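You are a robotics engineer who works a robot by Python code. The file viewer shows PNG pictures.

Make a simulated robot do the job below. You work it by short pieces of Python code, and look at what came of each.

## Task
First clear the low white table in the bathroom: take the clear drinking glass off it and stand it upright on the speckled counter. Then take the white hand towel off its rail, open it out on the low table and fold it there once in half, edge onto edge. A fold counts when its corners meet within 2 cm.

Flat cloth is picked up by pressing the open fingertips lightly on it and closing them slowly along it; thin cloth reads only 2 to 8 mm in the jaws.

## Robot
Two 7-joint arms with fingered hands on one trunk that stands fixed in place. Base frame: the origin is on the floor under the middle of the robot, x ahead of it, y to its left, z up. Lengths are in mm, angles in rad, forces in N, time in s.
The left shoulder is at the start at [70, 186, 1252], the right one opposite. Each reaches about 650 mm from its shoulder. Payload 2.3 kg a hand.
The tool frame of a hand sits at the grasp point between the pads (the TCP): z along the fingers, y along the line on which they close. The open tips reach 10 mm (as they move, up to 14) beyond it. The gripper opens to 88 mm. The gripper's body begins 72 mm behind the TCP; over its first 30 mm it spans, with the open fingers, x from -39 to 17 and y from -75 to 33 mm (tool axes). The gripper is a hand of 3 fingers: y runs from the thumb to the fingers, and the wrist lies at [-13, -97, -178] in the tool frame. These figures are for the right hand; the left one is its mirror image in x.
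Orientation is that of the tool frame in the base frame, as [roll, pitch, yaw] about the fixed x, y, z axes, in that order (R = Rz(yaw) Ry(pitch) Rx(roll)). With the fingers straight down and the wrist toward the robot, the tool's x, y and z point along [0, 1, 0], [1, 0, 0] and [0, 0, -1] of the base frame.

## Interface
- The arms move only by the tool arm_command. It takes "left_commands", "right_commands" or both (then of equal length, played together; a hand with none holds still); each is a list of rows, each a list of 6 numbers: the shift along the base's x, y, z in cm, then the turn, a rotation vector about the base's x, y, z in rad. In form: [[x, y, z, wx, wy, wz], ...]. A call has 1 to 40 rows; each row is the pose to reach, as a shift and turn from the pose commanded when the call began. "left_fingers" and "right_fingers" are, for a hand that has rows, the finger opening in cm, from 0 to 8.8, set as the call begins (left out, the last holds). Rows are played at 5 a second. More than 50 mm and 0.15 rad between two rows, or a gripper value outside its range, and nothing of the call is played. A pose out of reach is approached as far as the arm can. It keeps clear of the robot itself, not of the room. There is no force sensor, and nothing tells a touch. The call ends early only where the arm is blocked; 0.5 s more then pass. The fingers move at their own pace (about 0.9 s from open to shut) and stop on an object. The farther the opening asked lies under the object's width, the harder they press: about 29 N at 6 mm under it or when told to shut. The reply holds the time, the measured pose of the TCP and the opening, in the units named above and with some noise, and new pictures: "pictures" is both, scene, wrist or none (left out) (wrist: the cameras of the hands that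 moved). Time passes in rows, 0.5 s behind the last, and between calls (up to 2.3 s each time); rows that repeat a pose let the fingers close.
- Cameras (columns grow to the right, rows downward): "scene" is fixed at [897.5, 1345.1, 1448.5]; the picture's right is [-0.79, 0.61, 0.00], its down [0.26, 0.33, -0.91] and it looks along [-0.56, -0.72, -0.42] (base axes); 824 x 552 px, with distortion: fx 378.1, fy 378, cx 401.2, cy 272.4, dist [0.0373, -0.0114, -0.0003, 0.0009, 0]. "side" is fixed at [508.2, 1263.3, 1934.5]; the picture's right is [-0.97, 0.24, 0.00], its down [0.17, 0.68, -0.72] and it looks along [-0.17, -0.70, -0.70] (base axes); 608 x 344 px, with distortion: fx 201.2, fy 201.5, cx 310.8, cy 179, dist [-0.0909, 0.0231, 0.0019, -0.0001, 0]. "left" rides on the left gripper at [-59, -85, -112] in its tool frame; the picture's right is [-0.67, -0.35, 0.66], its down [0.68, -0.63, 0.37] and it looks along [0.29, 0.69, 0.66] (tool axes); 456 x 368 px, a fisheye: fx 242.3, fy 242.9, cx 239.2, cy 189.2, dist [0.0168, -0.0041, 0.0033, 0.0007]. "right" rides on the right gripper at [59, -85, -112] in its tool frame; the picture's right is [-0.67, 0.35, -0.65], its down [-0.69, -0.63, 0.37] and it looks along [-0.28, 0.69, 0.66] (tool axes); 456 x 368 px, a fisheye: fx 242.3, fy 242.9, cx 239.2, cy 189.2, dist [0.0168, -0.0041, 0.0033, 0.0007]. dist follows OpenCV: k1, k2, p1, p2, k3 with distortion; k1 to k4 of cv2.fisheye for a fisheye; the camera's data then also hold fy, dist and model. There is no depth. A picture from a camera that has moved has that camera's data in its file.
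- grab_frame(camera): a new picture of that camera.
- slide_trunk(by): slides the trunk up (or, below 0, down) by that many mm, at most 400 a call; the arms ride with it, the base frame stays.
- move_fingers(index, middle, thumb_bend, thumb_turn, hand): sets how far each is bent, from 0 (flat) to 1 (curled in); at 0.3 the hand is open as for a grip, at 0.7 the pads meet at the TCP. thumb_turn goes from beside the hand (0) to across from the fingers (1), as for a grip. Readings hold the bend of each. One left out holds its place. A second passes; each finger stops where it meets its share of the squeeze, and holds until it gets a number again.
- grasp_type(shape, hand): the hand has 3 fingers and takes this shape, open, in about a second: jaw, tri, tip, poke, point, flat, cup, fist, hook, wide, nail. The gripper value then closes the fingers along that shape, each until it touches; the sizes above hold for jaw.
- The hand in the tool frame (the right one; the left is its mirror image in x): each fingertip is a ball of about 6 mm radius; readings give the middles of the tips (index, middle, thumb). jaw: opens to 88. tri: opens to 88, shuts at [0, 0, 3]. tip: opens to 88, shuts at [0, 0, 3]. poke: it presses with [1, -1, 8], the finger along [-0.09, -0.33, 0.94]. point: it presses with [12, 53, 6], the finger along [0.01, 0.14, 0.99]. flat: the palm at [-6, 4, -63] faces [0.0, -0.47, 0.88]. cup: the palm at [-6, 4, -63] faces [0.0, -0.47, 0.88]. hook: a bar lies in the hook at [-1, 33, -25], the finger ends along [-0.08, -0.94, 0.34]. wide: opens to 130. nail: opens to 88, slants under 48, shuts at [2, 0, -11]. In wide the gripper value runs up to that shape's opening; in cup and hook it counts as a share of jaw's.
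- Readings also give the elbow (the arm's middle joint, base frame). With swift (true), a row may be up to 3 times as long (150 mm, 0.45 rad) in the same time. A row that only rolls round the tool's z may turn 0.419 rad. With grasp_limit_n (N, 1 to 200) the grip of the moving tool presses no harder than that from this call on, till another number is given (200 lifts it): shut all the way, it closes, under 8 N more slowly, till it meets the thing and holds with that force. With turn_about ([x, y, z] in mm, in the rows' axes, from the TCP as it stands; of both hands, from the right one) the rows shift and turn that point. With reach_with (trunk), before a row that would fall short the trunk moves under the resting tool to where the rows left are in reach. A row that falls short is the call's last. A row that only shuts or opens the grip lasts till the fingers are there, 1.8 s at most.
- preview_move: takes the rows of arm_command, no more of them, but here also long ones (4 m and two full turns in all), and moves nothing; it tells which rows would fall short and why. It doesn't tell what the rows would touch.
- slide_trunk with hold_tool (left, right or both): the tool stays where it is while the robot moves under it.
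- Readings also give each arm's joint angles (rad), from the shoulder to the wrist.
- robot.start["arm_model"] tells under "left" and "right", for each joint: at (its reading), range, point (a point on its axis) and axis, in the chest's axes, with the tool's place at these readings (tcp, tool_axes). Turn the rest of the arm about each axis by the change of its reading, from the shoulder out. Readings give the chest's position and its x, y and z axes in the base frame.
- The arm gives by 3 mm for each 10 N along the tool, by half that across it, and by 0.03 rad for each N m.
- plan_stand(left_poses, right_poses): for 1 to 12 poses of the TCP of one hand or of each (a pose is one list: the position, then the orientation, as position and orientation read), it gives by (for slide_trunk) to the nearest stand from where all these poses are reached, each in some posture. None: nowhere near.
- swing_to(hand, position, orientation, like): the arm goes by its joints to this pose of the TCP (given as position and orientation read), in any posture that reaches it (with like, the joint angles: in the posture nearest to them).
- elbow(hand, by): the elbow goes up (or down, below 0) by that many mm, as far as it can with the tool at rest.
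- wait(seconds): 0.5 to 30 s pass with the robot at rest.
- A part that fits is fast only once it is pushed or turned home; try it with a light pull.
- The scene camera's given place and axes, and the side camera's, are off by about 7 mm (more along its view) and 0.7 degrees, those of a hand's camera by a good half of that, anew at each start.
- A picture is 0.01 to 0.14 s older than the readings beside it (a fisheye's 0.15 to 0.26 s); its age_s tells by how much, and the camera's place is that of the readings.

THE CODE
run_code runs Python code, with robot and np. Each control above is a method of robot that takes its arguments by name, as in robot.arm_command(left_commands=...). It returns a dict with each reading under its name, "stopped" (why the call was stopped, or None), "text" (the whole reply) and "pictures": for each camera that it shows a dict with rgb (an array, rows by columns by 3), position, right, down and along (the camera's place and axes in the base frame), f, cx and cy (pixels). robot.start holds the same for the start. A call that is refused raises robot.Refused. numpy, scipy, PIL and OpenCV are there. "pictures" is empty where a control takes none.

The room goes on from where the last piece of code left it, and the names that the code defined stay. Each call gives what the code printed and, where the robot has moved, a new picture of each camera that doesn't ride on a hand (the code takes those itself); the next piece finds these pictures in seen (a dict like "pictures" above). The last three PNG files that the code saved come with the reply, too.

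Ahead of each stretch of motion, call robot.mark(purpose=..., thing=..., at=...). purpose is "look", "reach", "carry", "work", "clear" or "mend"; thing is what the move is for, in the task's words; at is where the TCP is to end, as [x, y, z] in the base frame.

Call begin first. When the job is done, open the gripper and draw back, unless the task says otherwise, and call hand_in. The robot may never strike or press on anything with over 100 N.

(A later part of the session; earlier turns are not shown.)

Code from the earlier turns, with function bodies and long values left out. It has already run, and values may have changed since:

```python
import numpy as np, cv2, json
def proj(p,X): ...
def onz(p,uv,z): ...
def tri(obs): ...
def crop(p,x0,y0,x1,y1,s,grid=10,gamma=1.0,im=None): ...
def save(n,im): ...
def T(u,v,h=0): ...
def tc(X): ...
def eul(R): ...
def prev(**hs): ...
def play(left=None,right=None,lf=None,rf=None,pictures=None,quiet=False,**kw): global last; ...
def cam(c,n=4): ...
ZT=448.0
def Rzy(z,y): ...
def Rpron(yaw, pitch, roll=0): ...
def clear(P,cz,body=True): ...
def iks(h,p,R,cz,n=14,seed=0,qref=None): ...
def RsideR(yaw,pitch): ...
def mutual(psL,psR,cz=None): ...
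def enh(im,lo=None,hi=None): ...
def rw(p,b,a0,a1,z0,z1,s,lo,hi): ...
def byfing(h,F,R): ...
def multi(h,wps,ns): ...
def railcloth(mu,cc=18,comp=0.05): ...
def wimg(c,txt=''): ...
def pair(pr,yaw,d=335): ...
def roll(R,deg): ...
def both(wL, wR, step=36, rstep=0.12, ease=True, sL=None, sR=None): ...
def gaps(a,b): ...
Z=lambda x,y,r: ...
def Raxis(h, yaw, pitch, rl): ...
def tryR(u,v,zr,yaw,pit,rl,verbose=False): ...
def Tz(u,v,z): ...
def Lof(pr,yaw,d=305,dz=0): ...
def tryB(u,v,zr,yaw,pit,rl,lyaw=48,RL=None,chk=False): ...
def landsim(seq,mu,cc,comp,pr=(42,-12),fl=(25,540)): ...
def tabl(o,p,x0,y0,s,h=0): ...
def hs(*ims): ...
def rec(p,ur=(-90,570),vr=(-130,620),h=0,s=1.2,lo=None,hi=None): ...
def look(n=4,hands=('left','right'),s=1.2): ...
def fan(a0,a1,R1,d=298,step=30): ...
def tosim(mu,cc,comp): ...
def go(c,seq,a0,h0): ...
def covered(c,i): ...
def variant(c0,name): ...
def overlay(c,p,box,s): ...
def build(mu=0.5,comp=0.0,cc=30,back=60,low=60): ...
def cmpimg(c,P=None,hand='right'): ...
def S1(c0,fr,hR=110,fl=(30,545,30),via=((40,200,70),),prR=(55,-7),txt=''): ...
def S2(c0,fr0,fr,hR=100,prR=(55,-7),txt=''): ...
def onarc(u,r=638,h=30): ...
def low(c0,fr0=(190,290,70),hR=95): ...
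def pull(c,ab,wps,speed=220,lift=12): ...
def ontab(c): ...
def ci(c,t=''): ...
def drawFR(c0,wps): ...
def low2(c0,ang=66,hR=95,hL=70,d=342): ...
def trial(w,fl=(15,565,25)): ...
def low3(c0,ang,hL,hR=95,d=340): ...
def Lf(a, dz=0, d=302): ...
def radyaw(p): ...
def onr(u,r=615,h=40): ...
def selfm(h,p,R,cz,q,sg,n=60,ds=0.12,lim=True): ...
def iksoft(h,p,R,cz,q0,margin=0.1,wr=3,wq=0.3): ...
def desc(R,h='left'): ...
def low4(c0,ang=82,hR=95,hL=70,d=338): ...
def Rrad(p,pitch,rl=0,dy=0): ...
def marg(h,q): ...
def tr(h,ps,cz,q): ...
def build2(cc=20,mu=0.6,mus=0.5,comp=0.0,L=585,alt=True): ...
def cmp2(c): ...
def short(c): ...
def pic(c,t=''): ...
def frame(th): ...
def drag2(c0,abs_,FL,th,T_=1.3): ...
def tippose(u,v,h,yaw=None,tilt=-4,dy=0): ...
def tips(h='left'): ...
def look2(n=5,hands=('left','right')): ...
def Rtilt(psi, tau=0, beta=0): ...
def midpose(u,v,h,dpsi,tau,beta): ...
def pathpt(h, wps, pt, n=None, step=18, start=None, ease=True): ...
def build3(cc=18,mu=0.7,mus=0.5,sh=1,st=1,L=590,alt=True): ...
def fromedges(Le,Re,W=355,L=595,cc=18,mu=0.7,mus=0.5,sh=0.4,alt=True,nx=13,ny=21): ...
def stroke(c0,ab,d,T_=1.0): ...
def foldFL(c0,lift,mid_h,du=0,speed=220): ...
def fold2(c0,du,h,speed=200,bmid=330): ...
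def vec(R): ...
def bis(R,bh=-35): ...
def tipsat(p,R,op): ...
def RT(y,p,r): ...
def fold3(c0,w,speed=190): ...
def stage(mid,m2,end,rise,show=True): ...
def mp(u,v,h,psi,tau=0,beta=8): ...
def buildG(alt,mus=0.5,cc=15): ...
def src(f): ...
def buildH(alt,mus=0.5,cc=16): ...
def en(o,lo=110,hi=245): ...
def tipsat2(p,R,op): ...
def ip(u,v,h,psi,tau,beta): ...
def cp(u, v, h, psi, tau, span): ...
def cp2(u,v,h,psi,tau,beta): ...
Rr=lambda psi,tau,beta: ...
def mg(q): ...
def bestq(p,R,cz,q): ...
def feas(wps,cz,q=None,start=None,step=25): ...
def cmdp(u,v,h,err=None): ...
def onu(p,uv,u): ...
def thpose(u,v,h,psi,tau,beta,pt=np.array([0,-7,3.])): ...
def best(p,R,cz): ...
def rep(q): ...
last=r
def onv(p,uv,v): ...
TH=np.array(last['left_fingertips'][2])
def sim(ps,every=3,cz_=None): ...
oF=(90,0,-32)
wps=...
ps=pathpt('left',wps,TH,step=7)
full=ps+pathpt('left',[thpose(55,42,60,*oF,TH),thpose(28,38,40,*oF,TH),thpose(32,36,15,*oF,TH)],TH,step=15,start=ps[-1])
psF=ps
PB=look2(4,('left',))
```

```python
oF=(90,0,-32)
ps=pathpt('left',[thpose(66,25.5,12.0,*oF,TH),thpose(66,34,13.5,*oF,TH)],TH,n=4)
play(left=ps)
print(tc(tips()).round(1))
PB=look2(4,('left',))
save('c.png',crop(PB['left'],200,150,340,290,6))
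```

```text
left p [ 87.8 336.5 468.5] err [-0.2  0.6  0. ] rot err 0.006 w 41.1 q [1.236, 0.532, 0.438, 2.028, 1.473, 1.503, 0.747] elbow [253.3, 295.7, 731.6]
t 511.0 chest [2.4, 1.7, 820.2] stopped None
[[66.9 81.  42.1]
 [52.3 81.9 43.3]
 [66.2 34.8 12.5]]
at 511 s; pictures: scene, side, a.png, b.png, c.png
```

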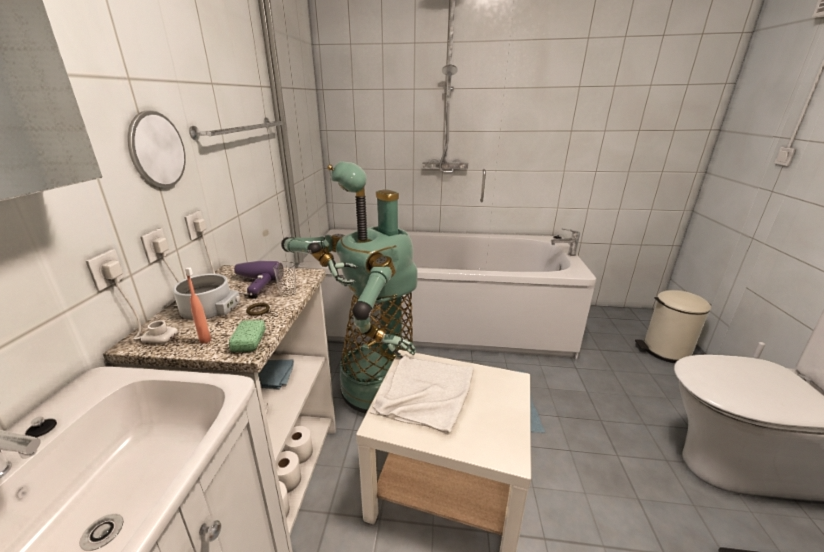

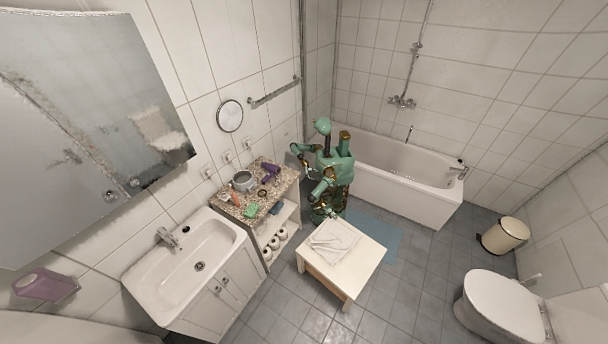

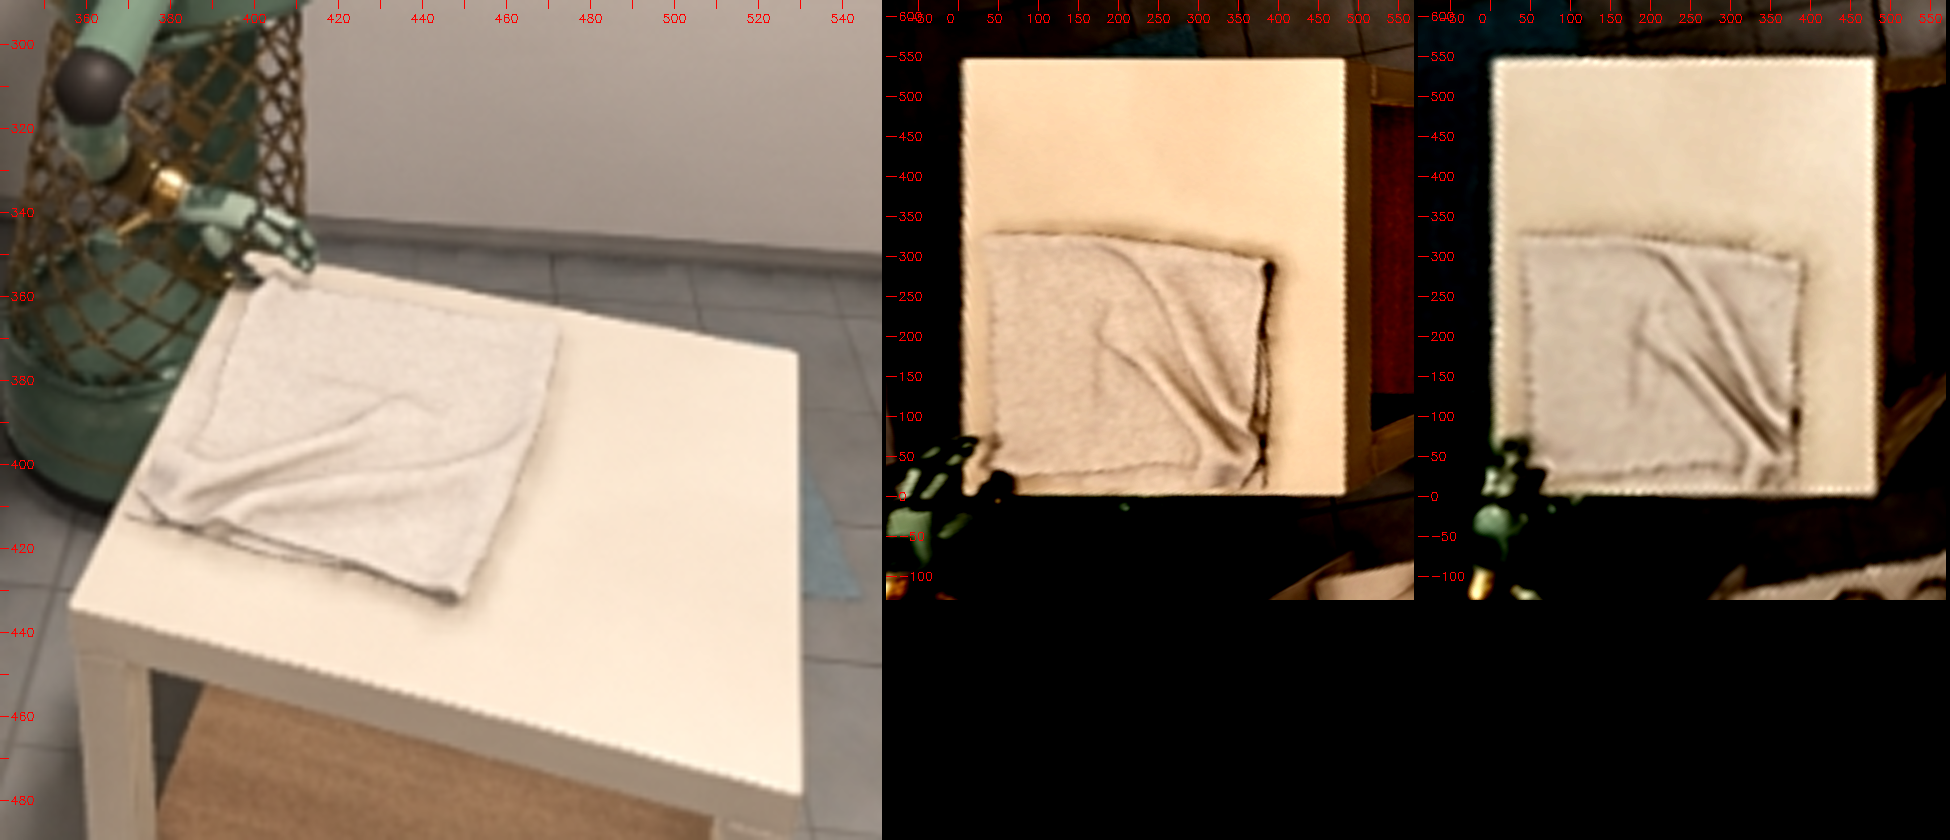

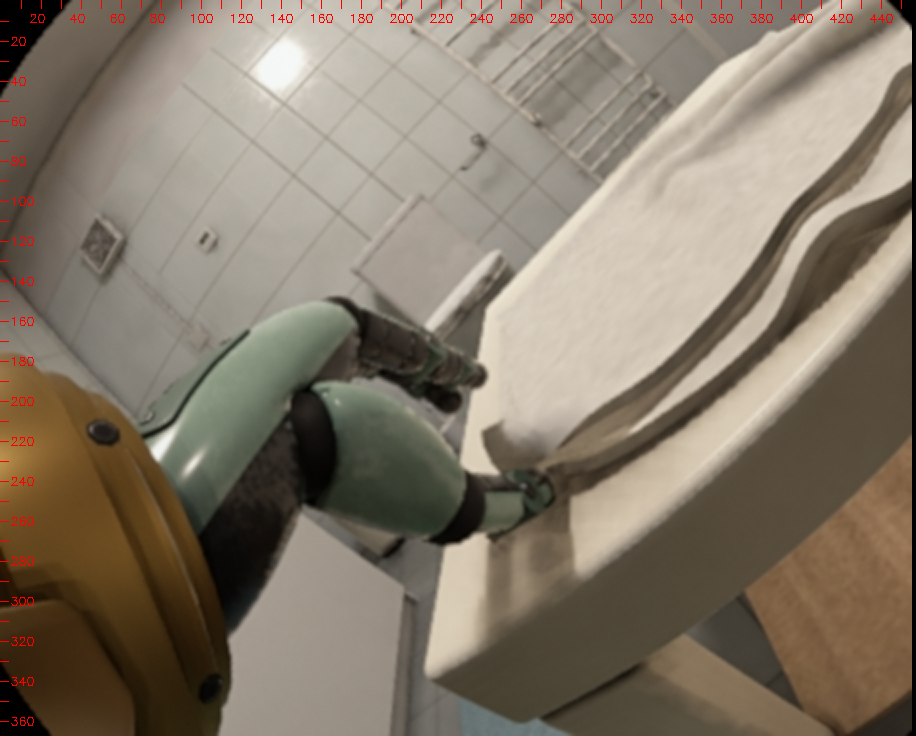

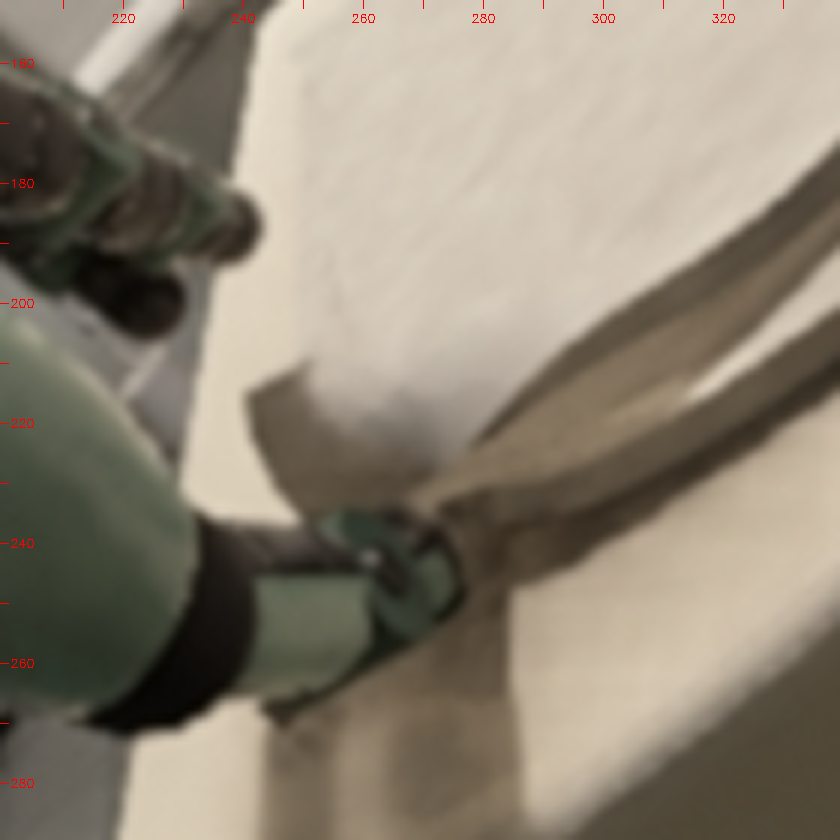

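```python
PB={c:cam(c,10) for c in ('left','scene','side','right')}
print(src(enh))
p=PB['left']
im=crop(p,225,190,335,285,9,gamma=0.7)
def dot(im,p,X,x0,y0,s,col=(255,0,0),r=3,txt=None):
    uv=proj(p,X); c=(int((uv[0]-x0+0.5)*s),int((uv[1]-y0+0.5)*s)); cv2.circle(im,c,r,col,-1)
    if txt: cv2.putText(im,txt,(c[0]+4,c[1]-4),0,0.45,col,1)
for X in tips(): dot(im,p,X,225,190,9,(0,255,255))
for u in (34,60,80,100): dot(im,p,T(u,30,0),225,190,9,(255,0,0),txt=str(u))
save('a.png',im)
save('b.png',hs(crop(PB['scene'],380,330,430,380,16),crop(PB['side'],315,205,345,235,26)))
save('c.png',crop(PB['right'],0,0,456,368,2))
print(tc(p['position']))
```

```text
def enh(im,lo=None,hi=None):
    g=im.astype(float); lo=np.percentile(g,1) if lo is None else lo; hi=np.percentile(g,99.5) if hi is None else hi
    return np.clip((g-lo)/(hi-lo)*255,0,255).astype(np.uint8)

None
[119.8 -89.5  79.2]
at 511 s; pictures: a.png, b.png, c.png
```

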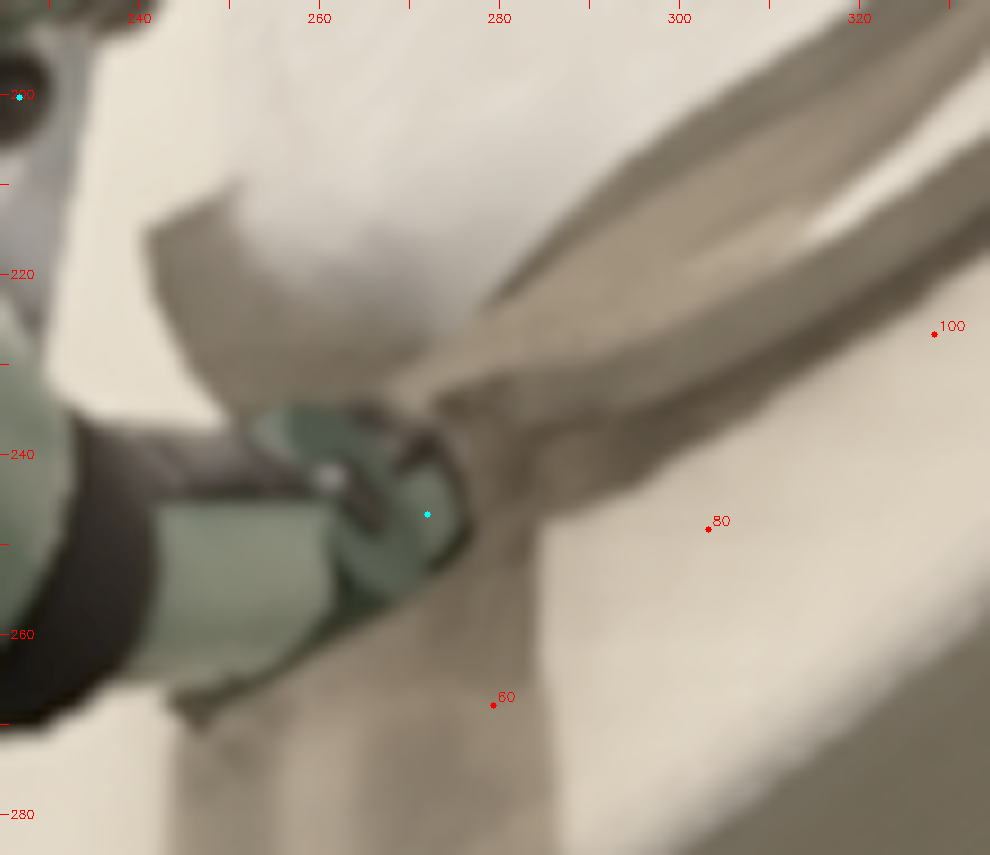

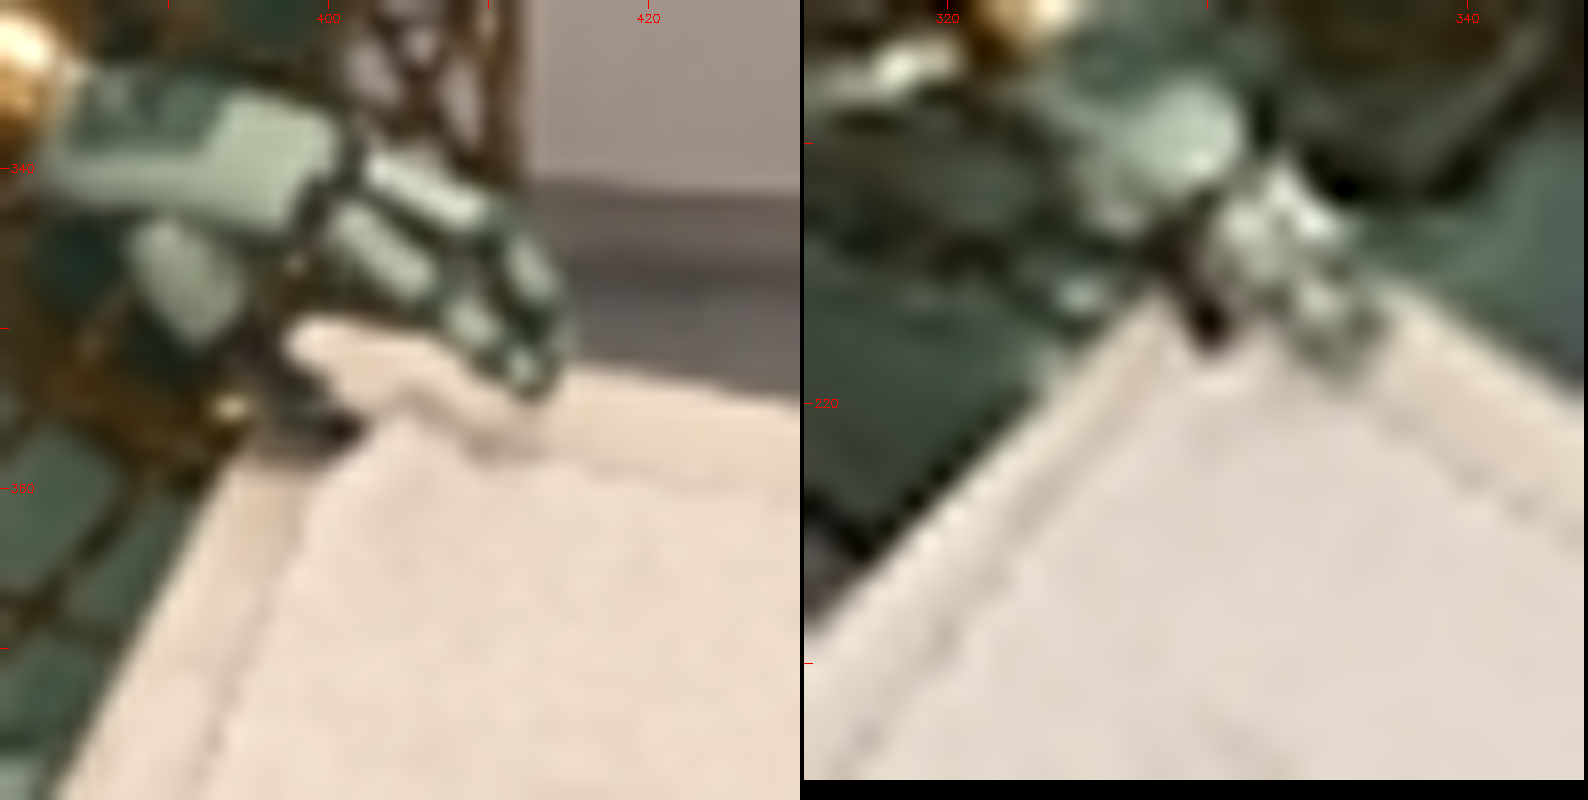

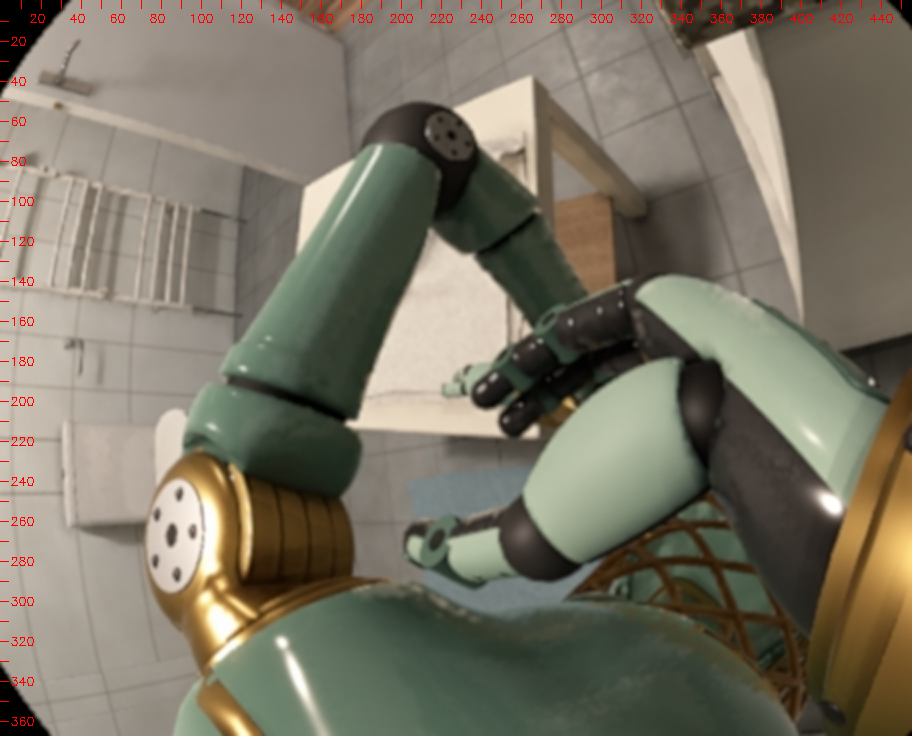

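```python
robot.mark(purpose='mend',thing='left corner of the hand towel, top layer',at=thpose(66,31,28,*oF,TH)[0].round().tolist())
ps=pathpt('left',[thpose(66,31,19,*oF,TH),thpose(66,31,28,*oF,TH)],TH,n=5)
play(left=ps)
print(tc(tips()).round(1))
def lookL(n=5):
    P=look2(n,('left',))
    save('c.png',crop(P['left'],200,170,340,300,6.5,gamma=0.8))
    return P
PB=lookL()
```

```text
left p [ 90.8 332.4 484.5] err [ 1.1 -1.   1.5] rot err 0.006 w 40.7 q [1.288, 0.545, 0.438, 2.1, 1.491, 1.525, 0.771] elbow [259.2, 296.0, 742.7]
t 512.3 chest [2.4, 1.7, 820.2] stopped None
[[67.1 75.9 58.1]
 [52.5 76.8 59.3]
 [66.3 29.7 28.5]]
at 512 s; pictures: scene, side, a.png, b.png, c.png
```

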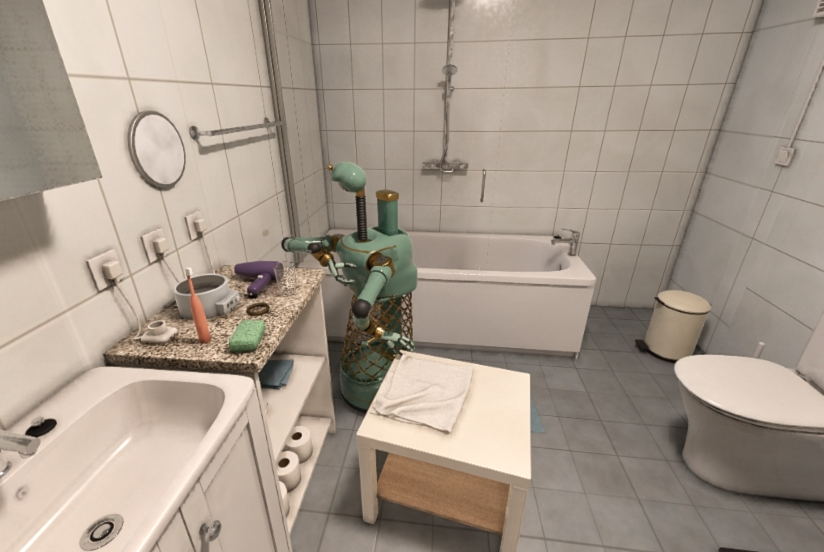

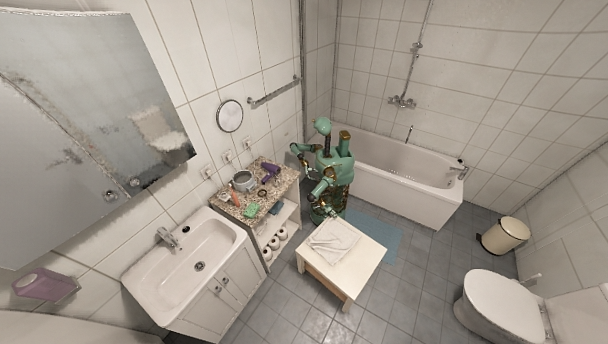

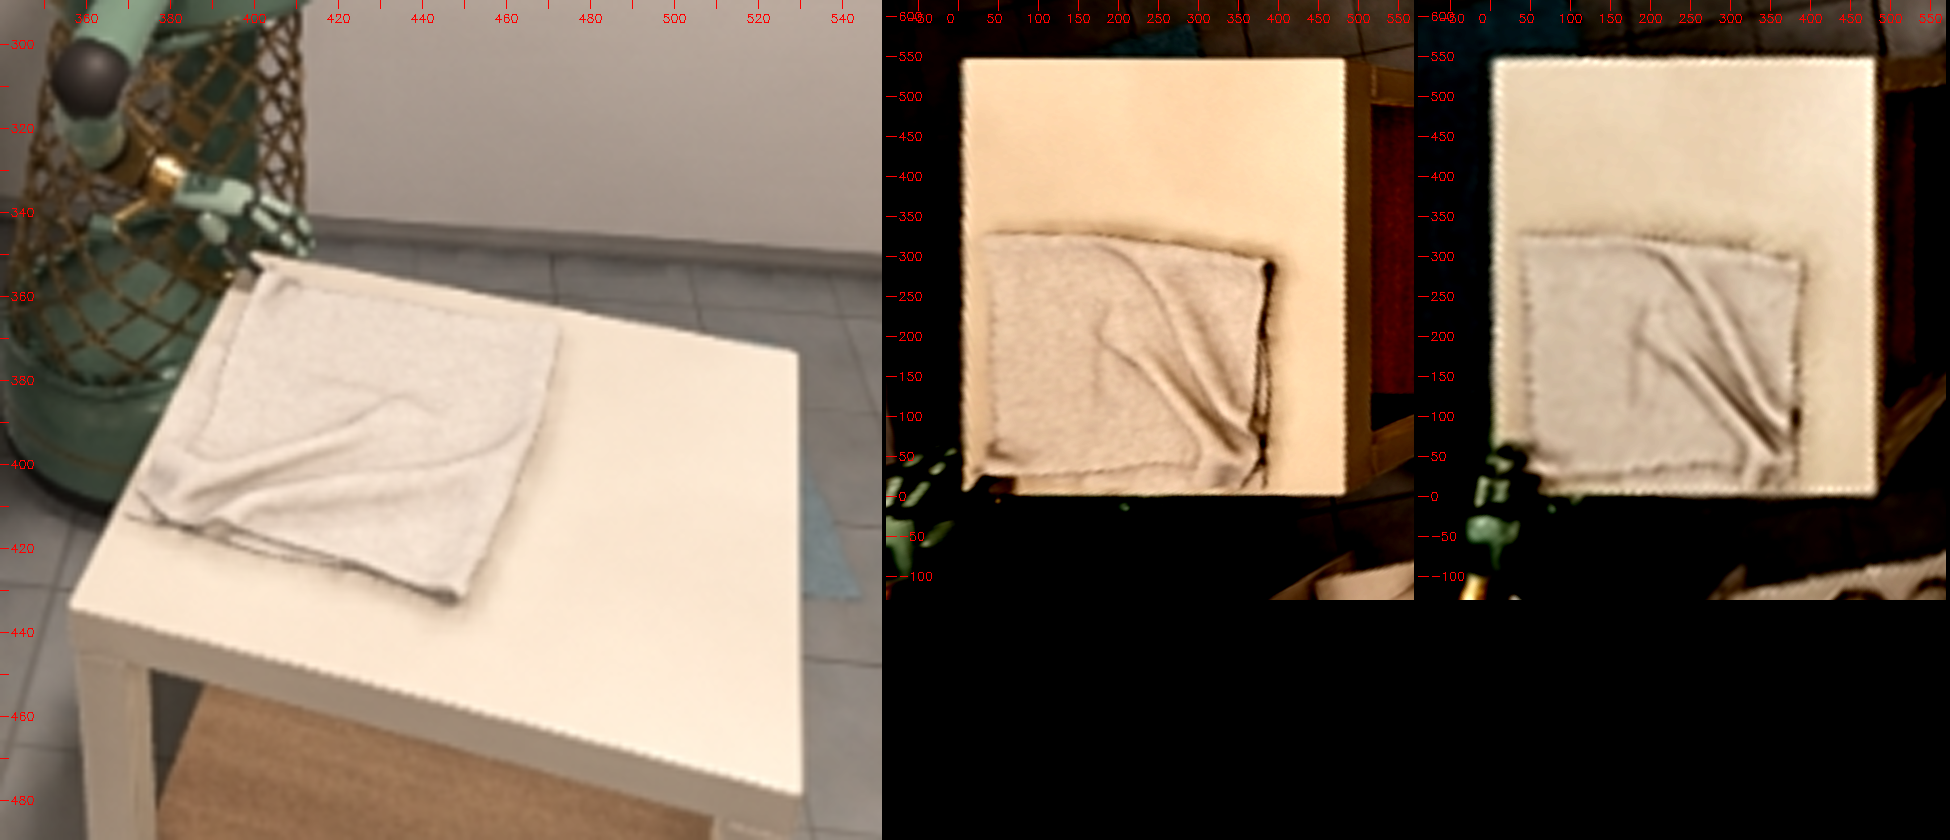

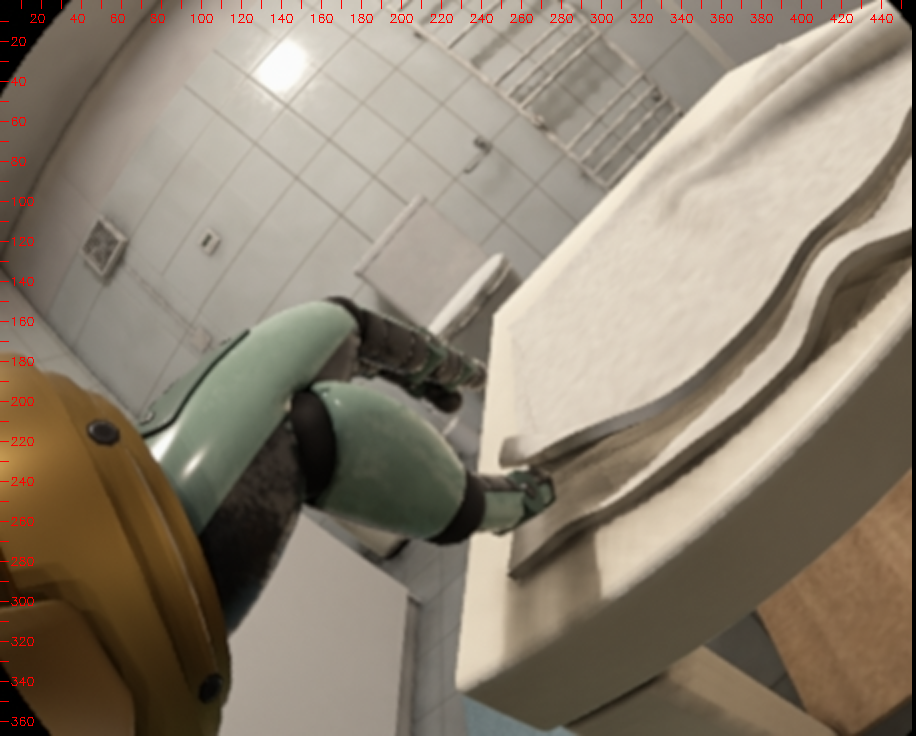

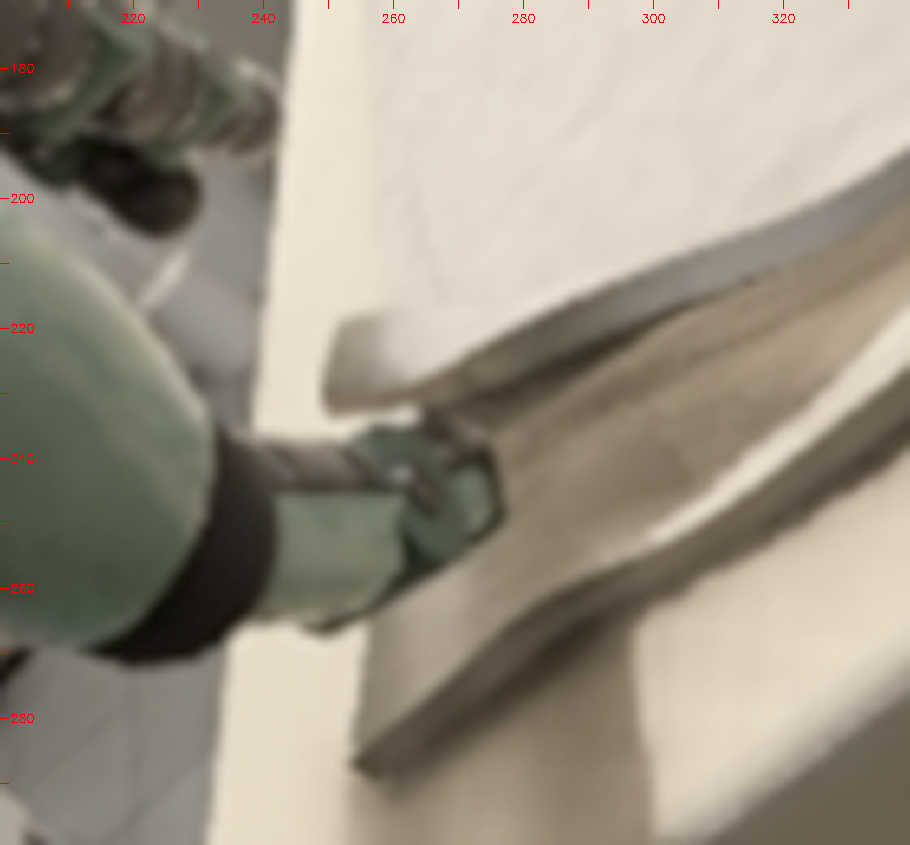

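```python
robot.mark(purpose='reach',thing='left corner of the hand towel, top layer',at=thpose(67,43,24,*oF,TH)[0].round().tolist())
ps=pathpt('left',[thpose(67,43,24,*oF,TH)],TH,n=4)
play(left=ps)
print(tc(tips()).round(1))
PB=lookL()
```

```text
left p [ 82.7 343.9 478.8] err [-1.   0.1 -0.2] rot err 0.005 w 40.7 q [1.278, 0.569, 0.403, 2.094, 1.447, 1.503, 0.768] elbow [255.8, 302.4, 743.9]
t 513.5 chest [2.4, 1.8, 820.2] stopped None
[[66.9 90.  52.4]
 [52.3 90.8 53.6]
 [66.2 43.8 22.8]]
at 514 s; pictures: scene, side, a.png, b.png, c.png
```

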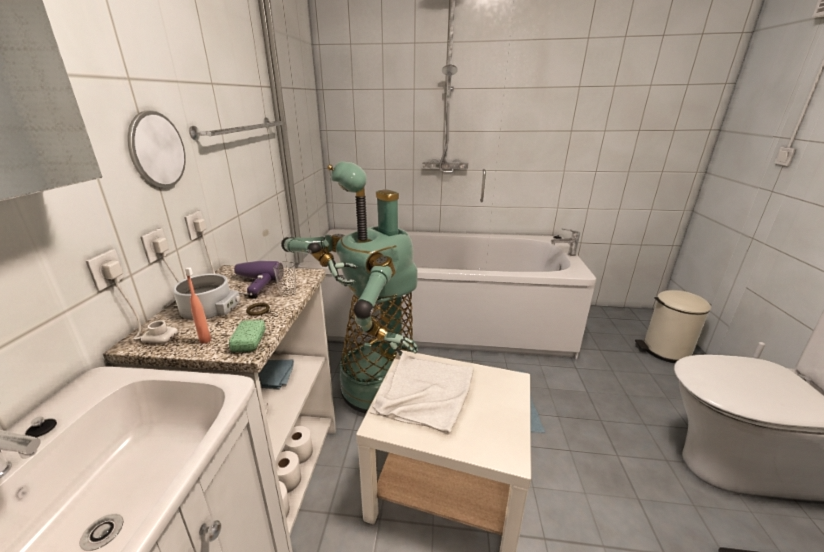

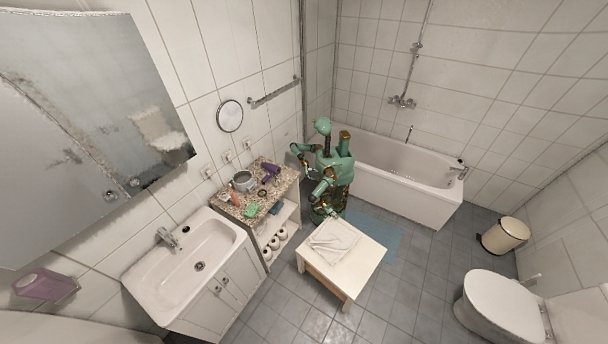

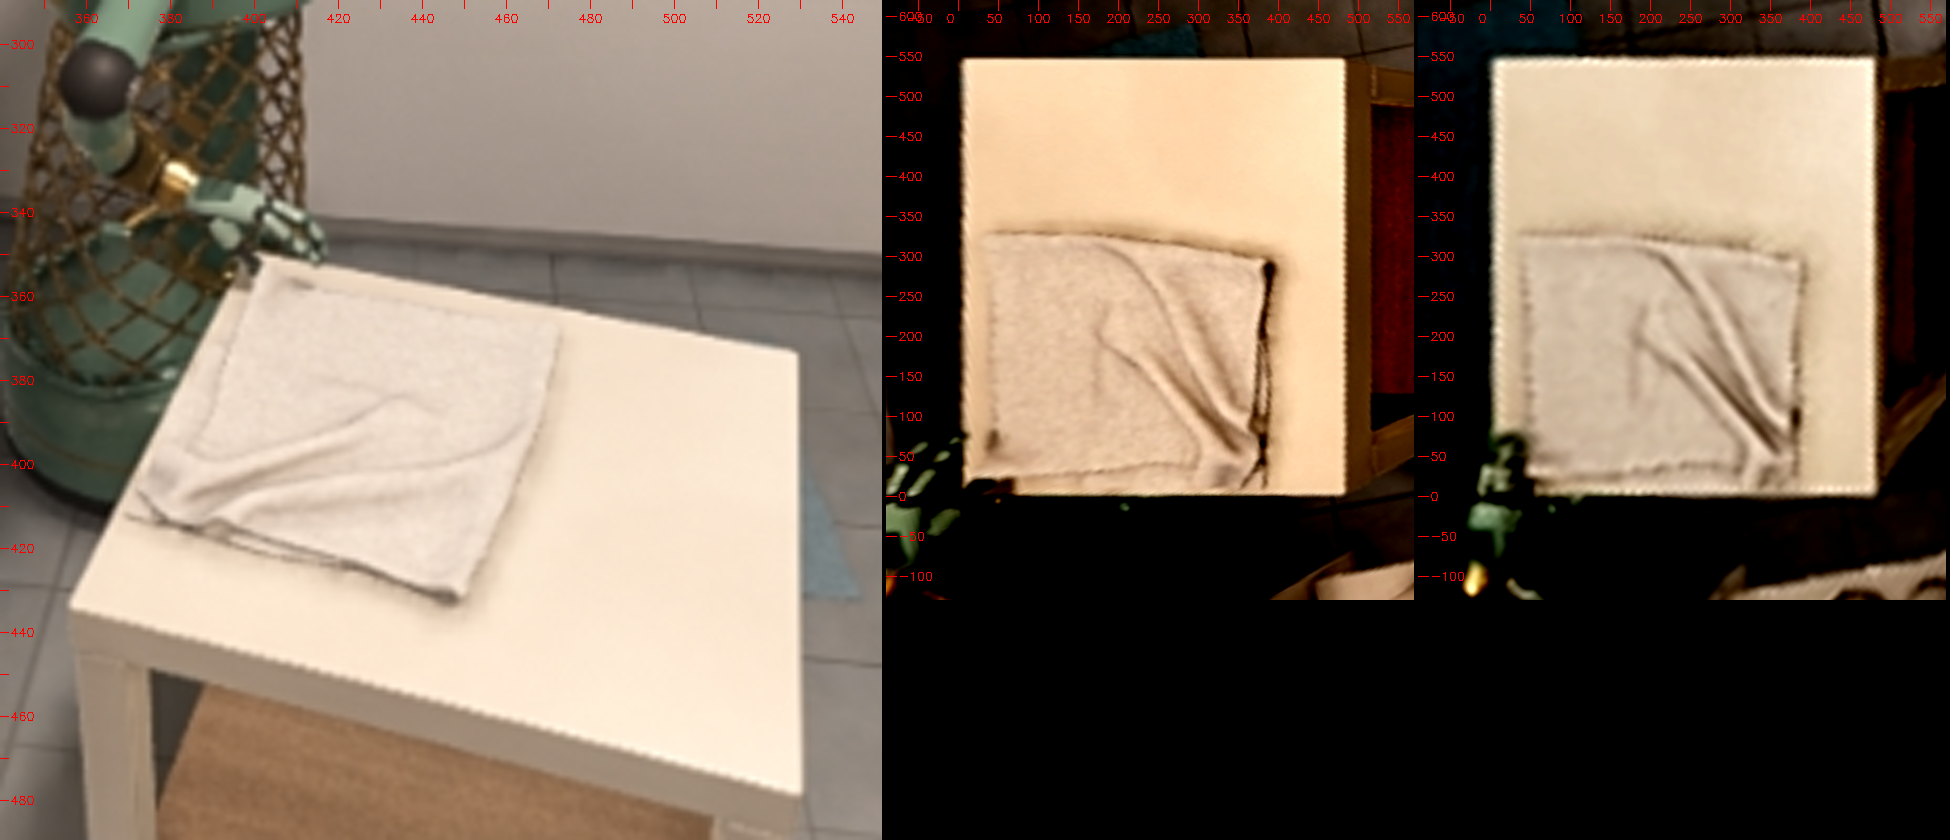

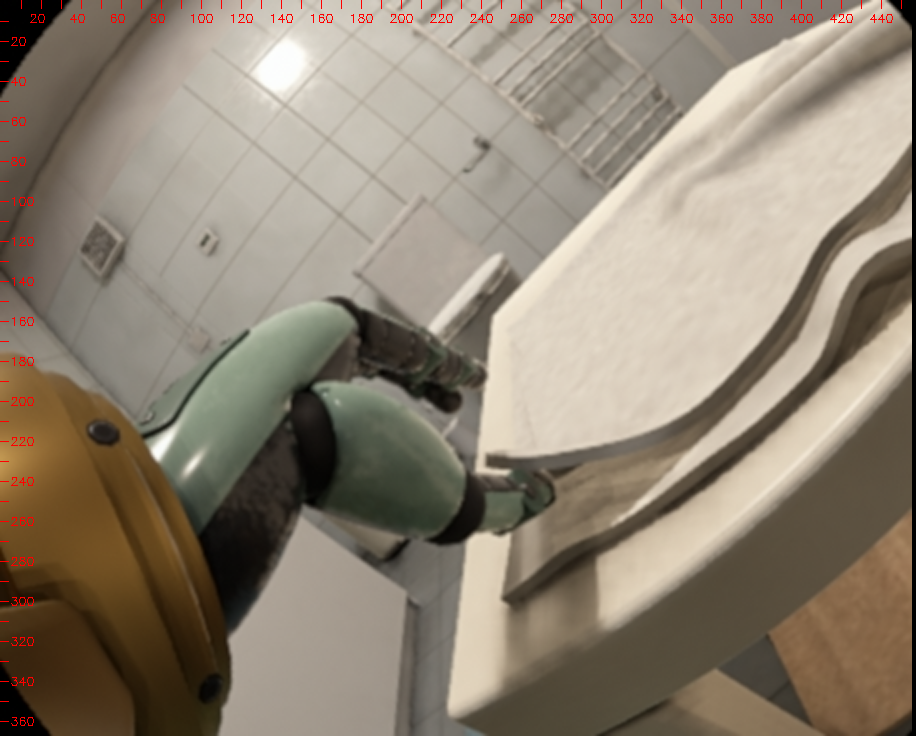

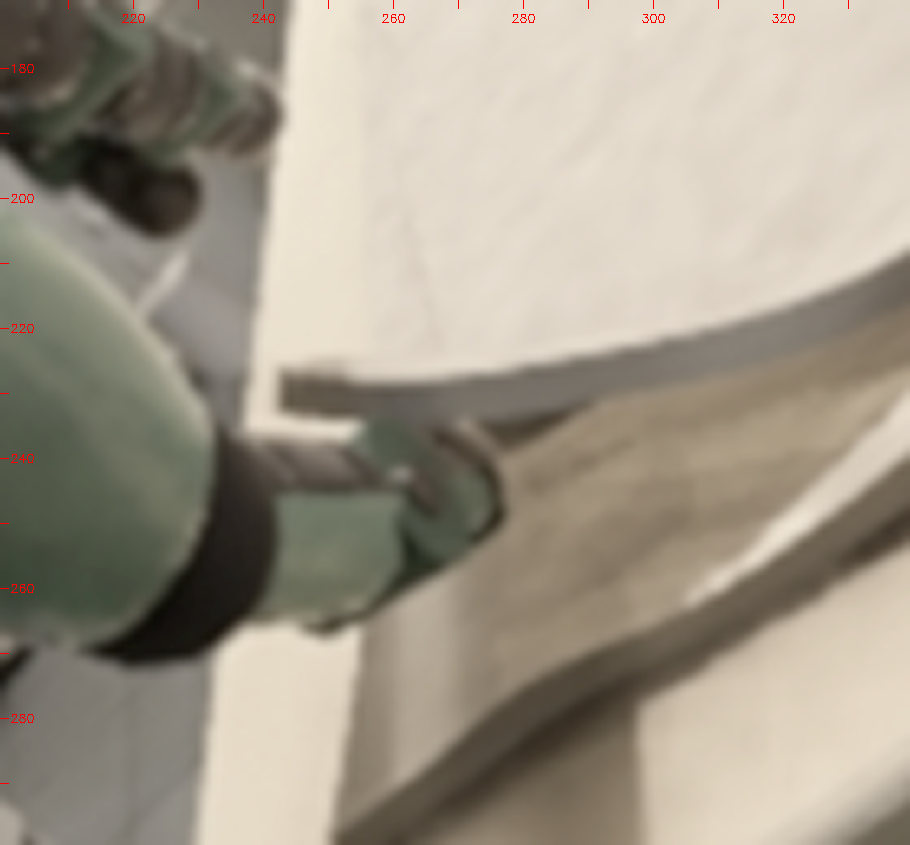

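```python
save('a.png',crop(PB['scene'],380,330,430,380,16))
X,e=tri([(PB['left'],(243,229)),(PB['scene'],(401,348.7))]); print(tc(X).round(1),e)
print('NL',tc(onz(PB['left'],(251,298),ZT+6)).round(1))
print({k:v for k,v in last.items() if 'left' in k and ('finger' in k or 'bend' in k or 'thumb' in k)})
```

```text
[68.2 30.9 52.4] [array([-6.6, -0.6]), array([-0.2,  0.8])]
NL [29.9 38.   6. ]
{'left_bend': [0.33, 0.33, 0.69, 0.98], 'left_fingertips': [[-5.5, 45.5, 2.9], [9.1, 46.8, 2.4], [-4.9, -9.4, 3.5]]}
at 514 s; pictures: a.png
```

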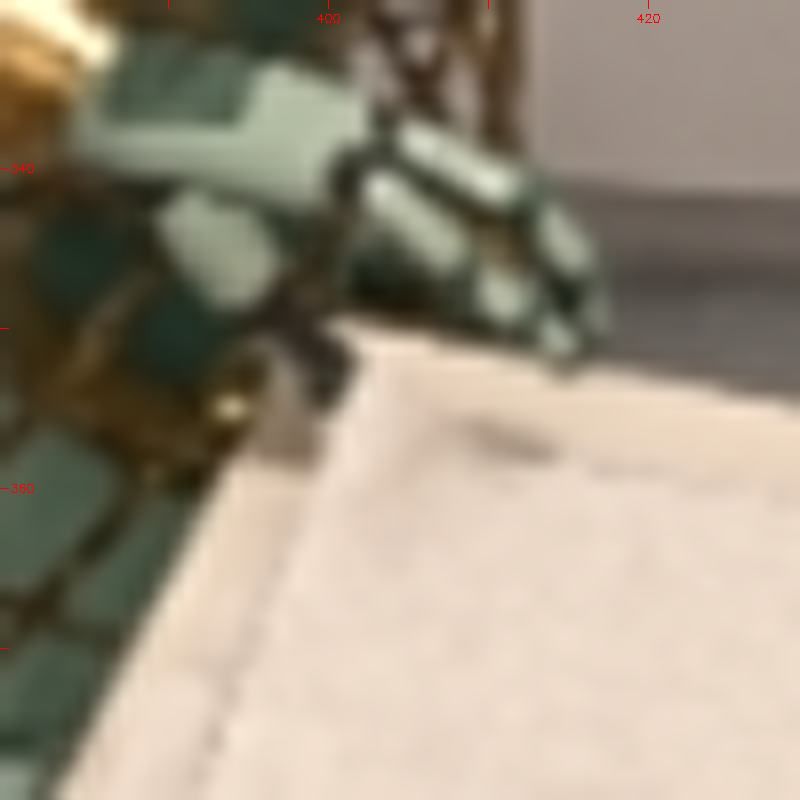

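```python
r=robot.move_fingers(hand='left',index=0.76,thumb_bend=0.71); last=r
print(r['left_bend'],r['left_fingertips'],r.get('left_opening'),r['stopped'])
print(tc(tips()).round(1))
PB=lookL()
```

```text
[0.59, 0.33, 0.72, 0.99] [[-6.1, 11.6, 6.0], [9.1, 46.8, 2.4], [-5.4, -5.4, 2.0]] None None
[[67.5 62.8 31.8]
 [52.4 90.8 53.6]
 [66.8 46.3 26.2]]
at 515 s; pictures: scene, side, a.png, b.png, c.png
```

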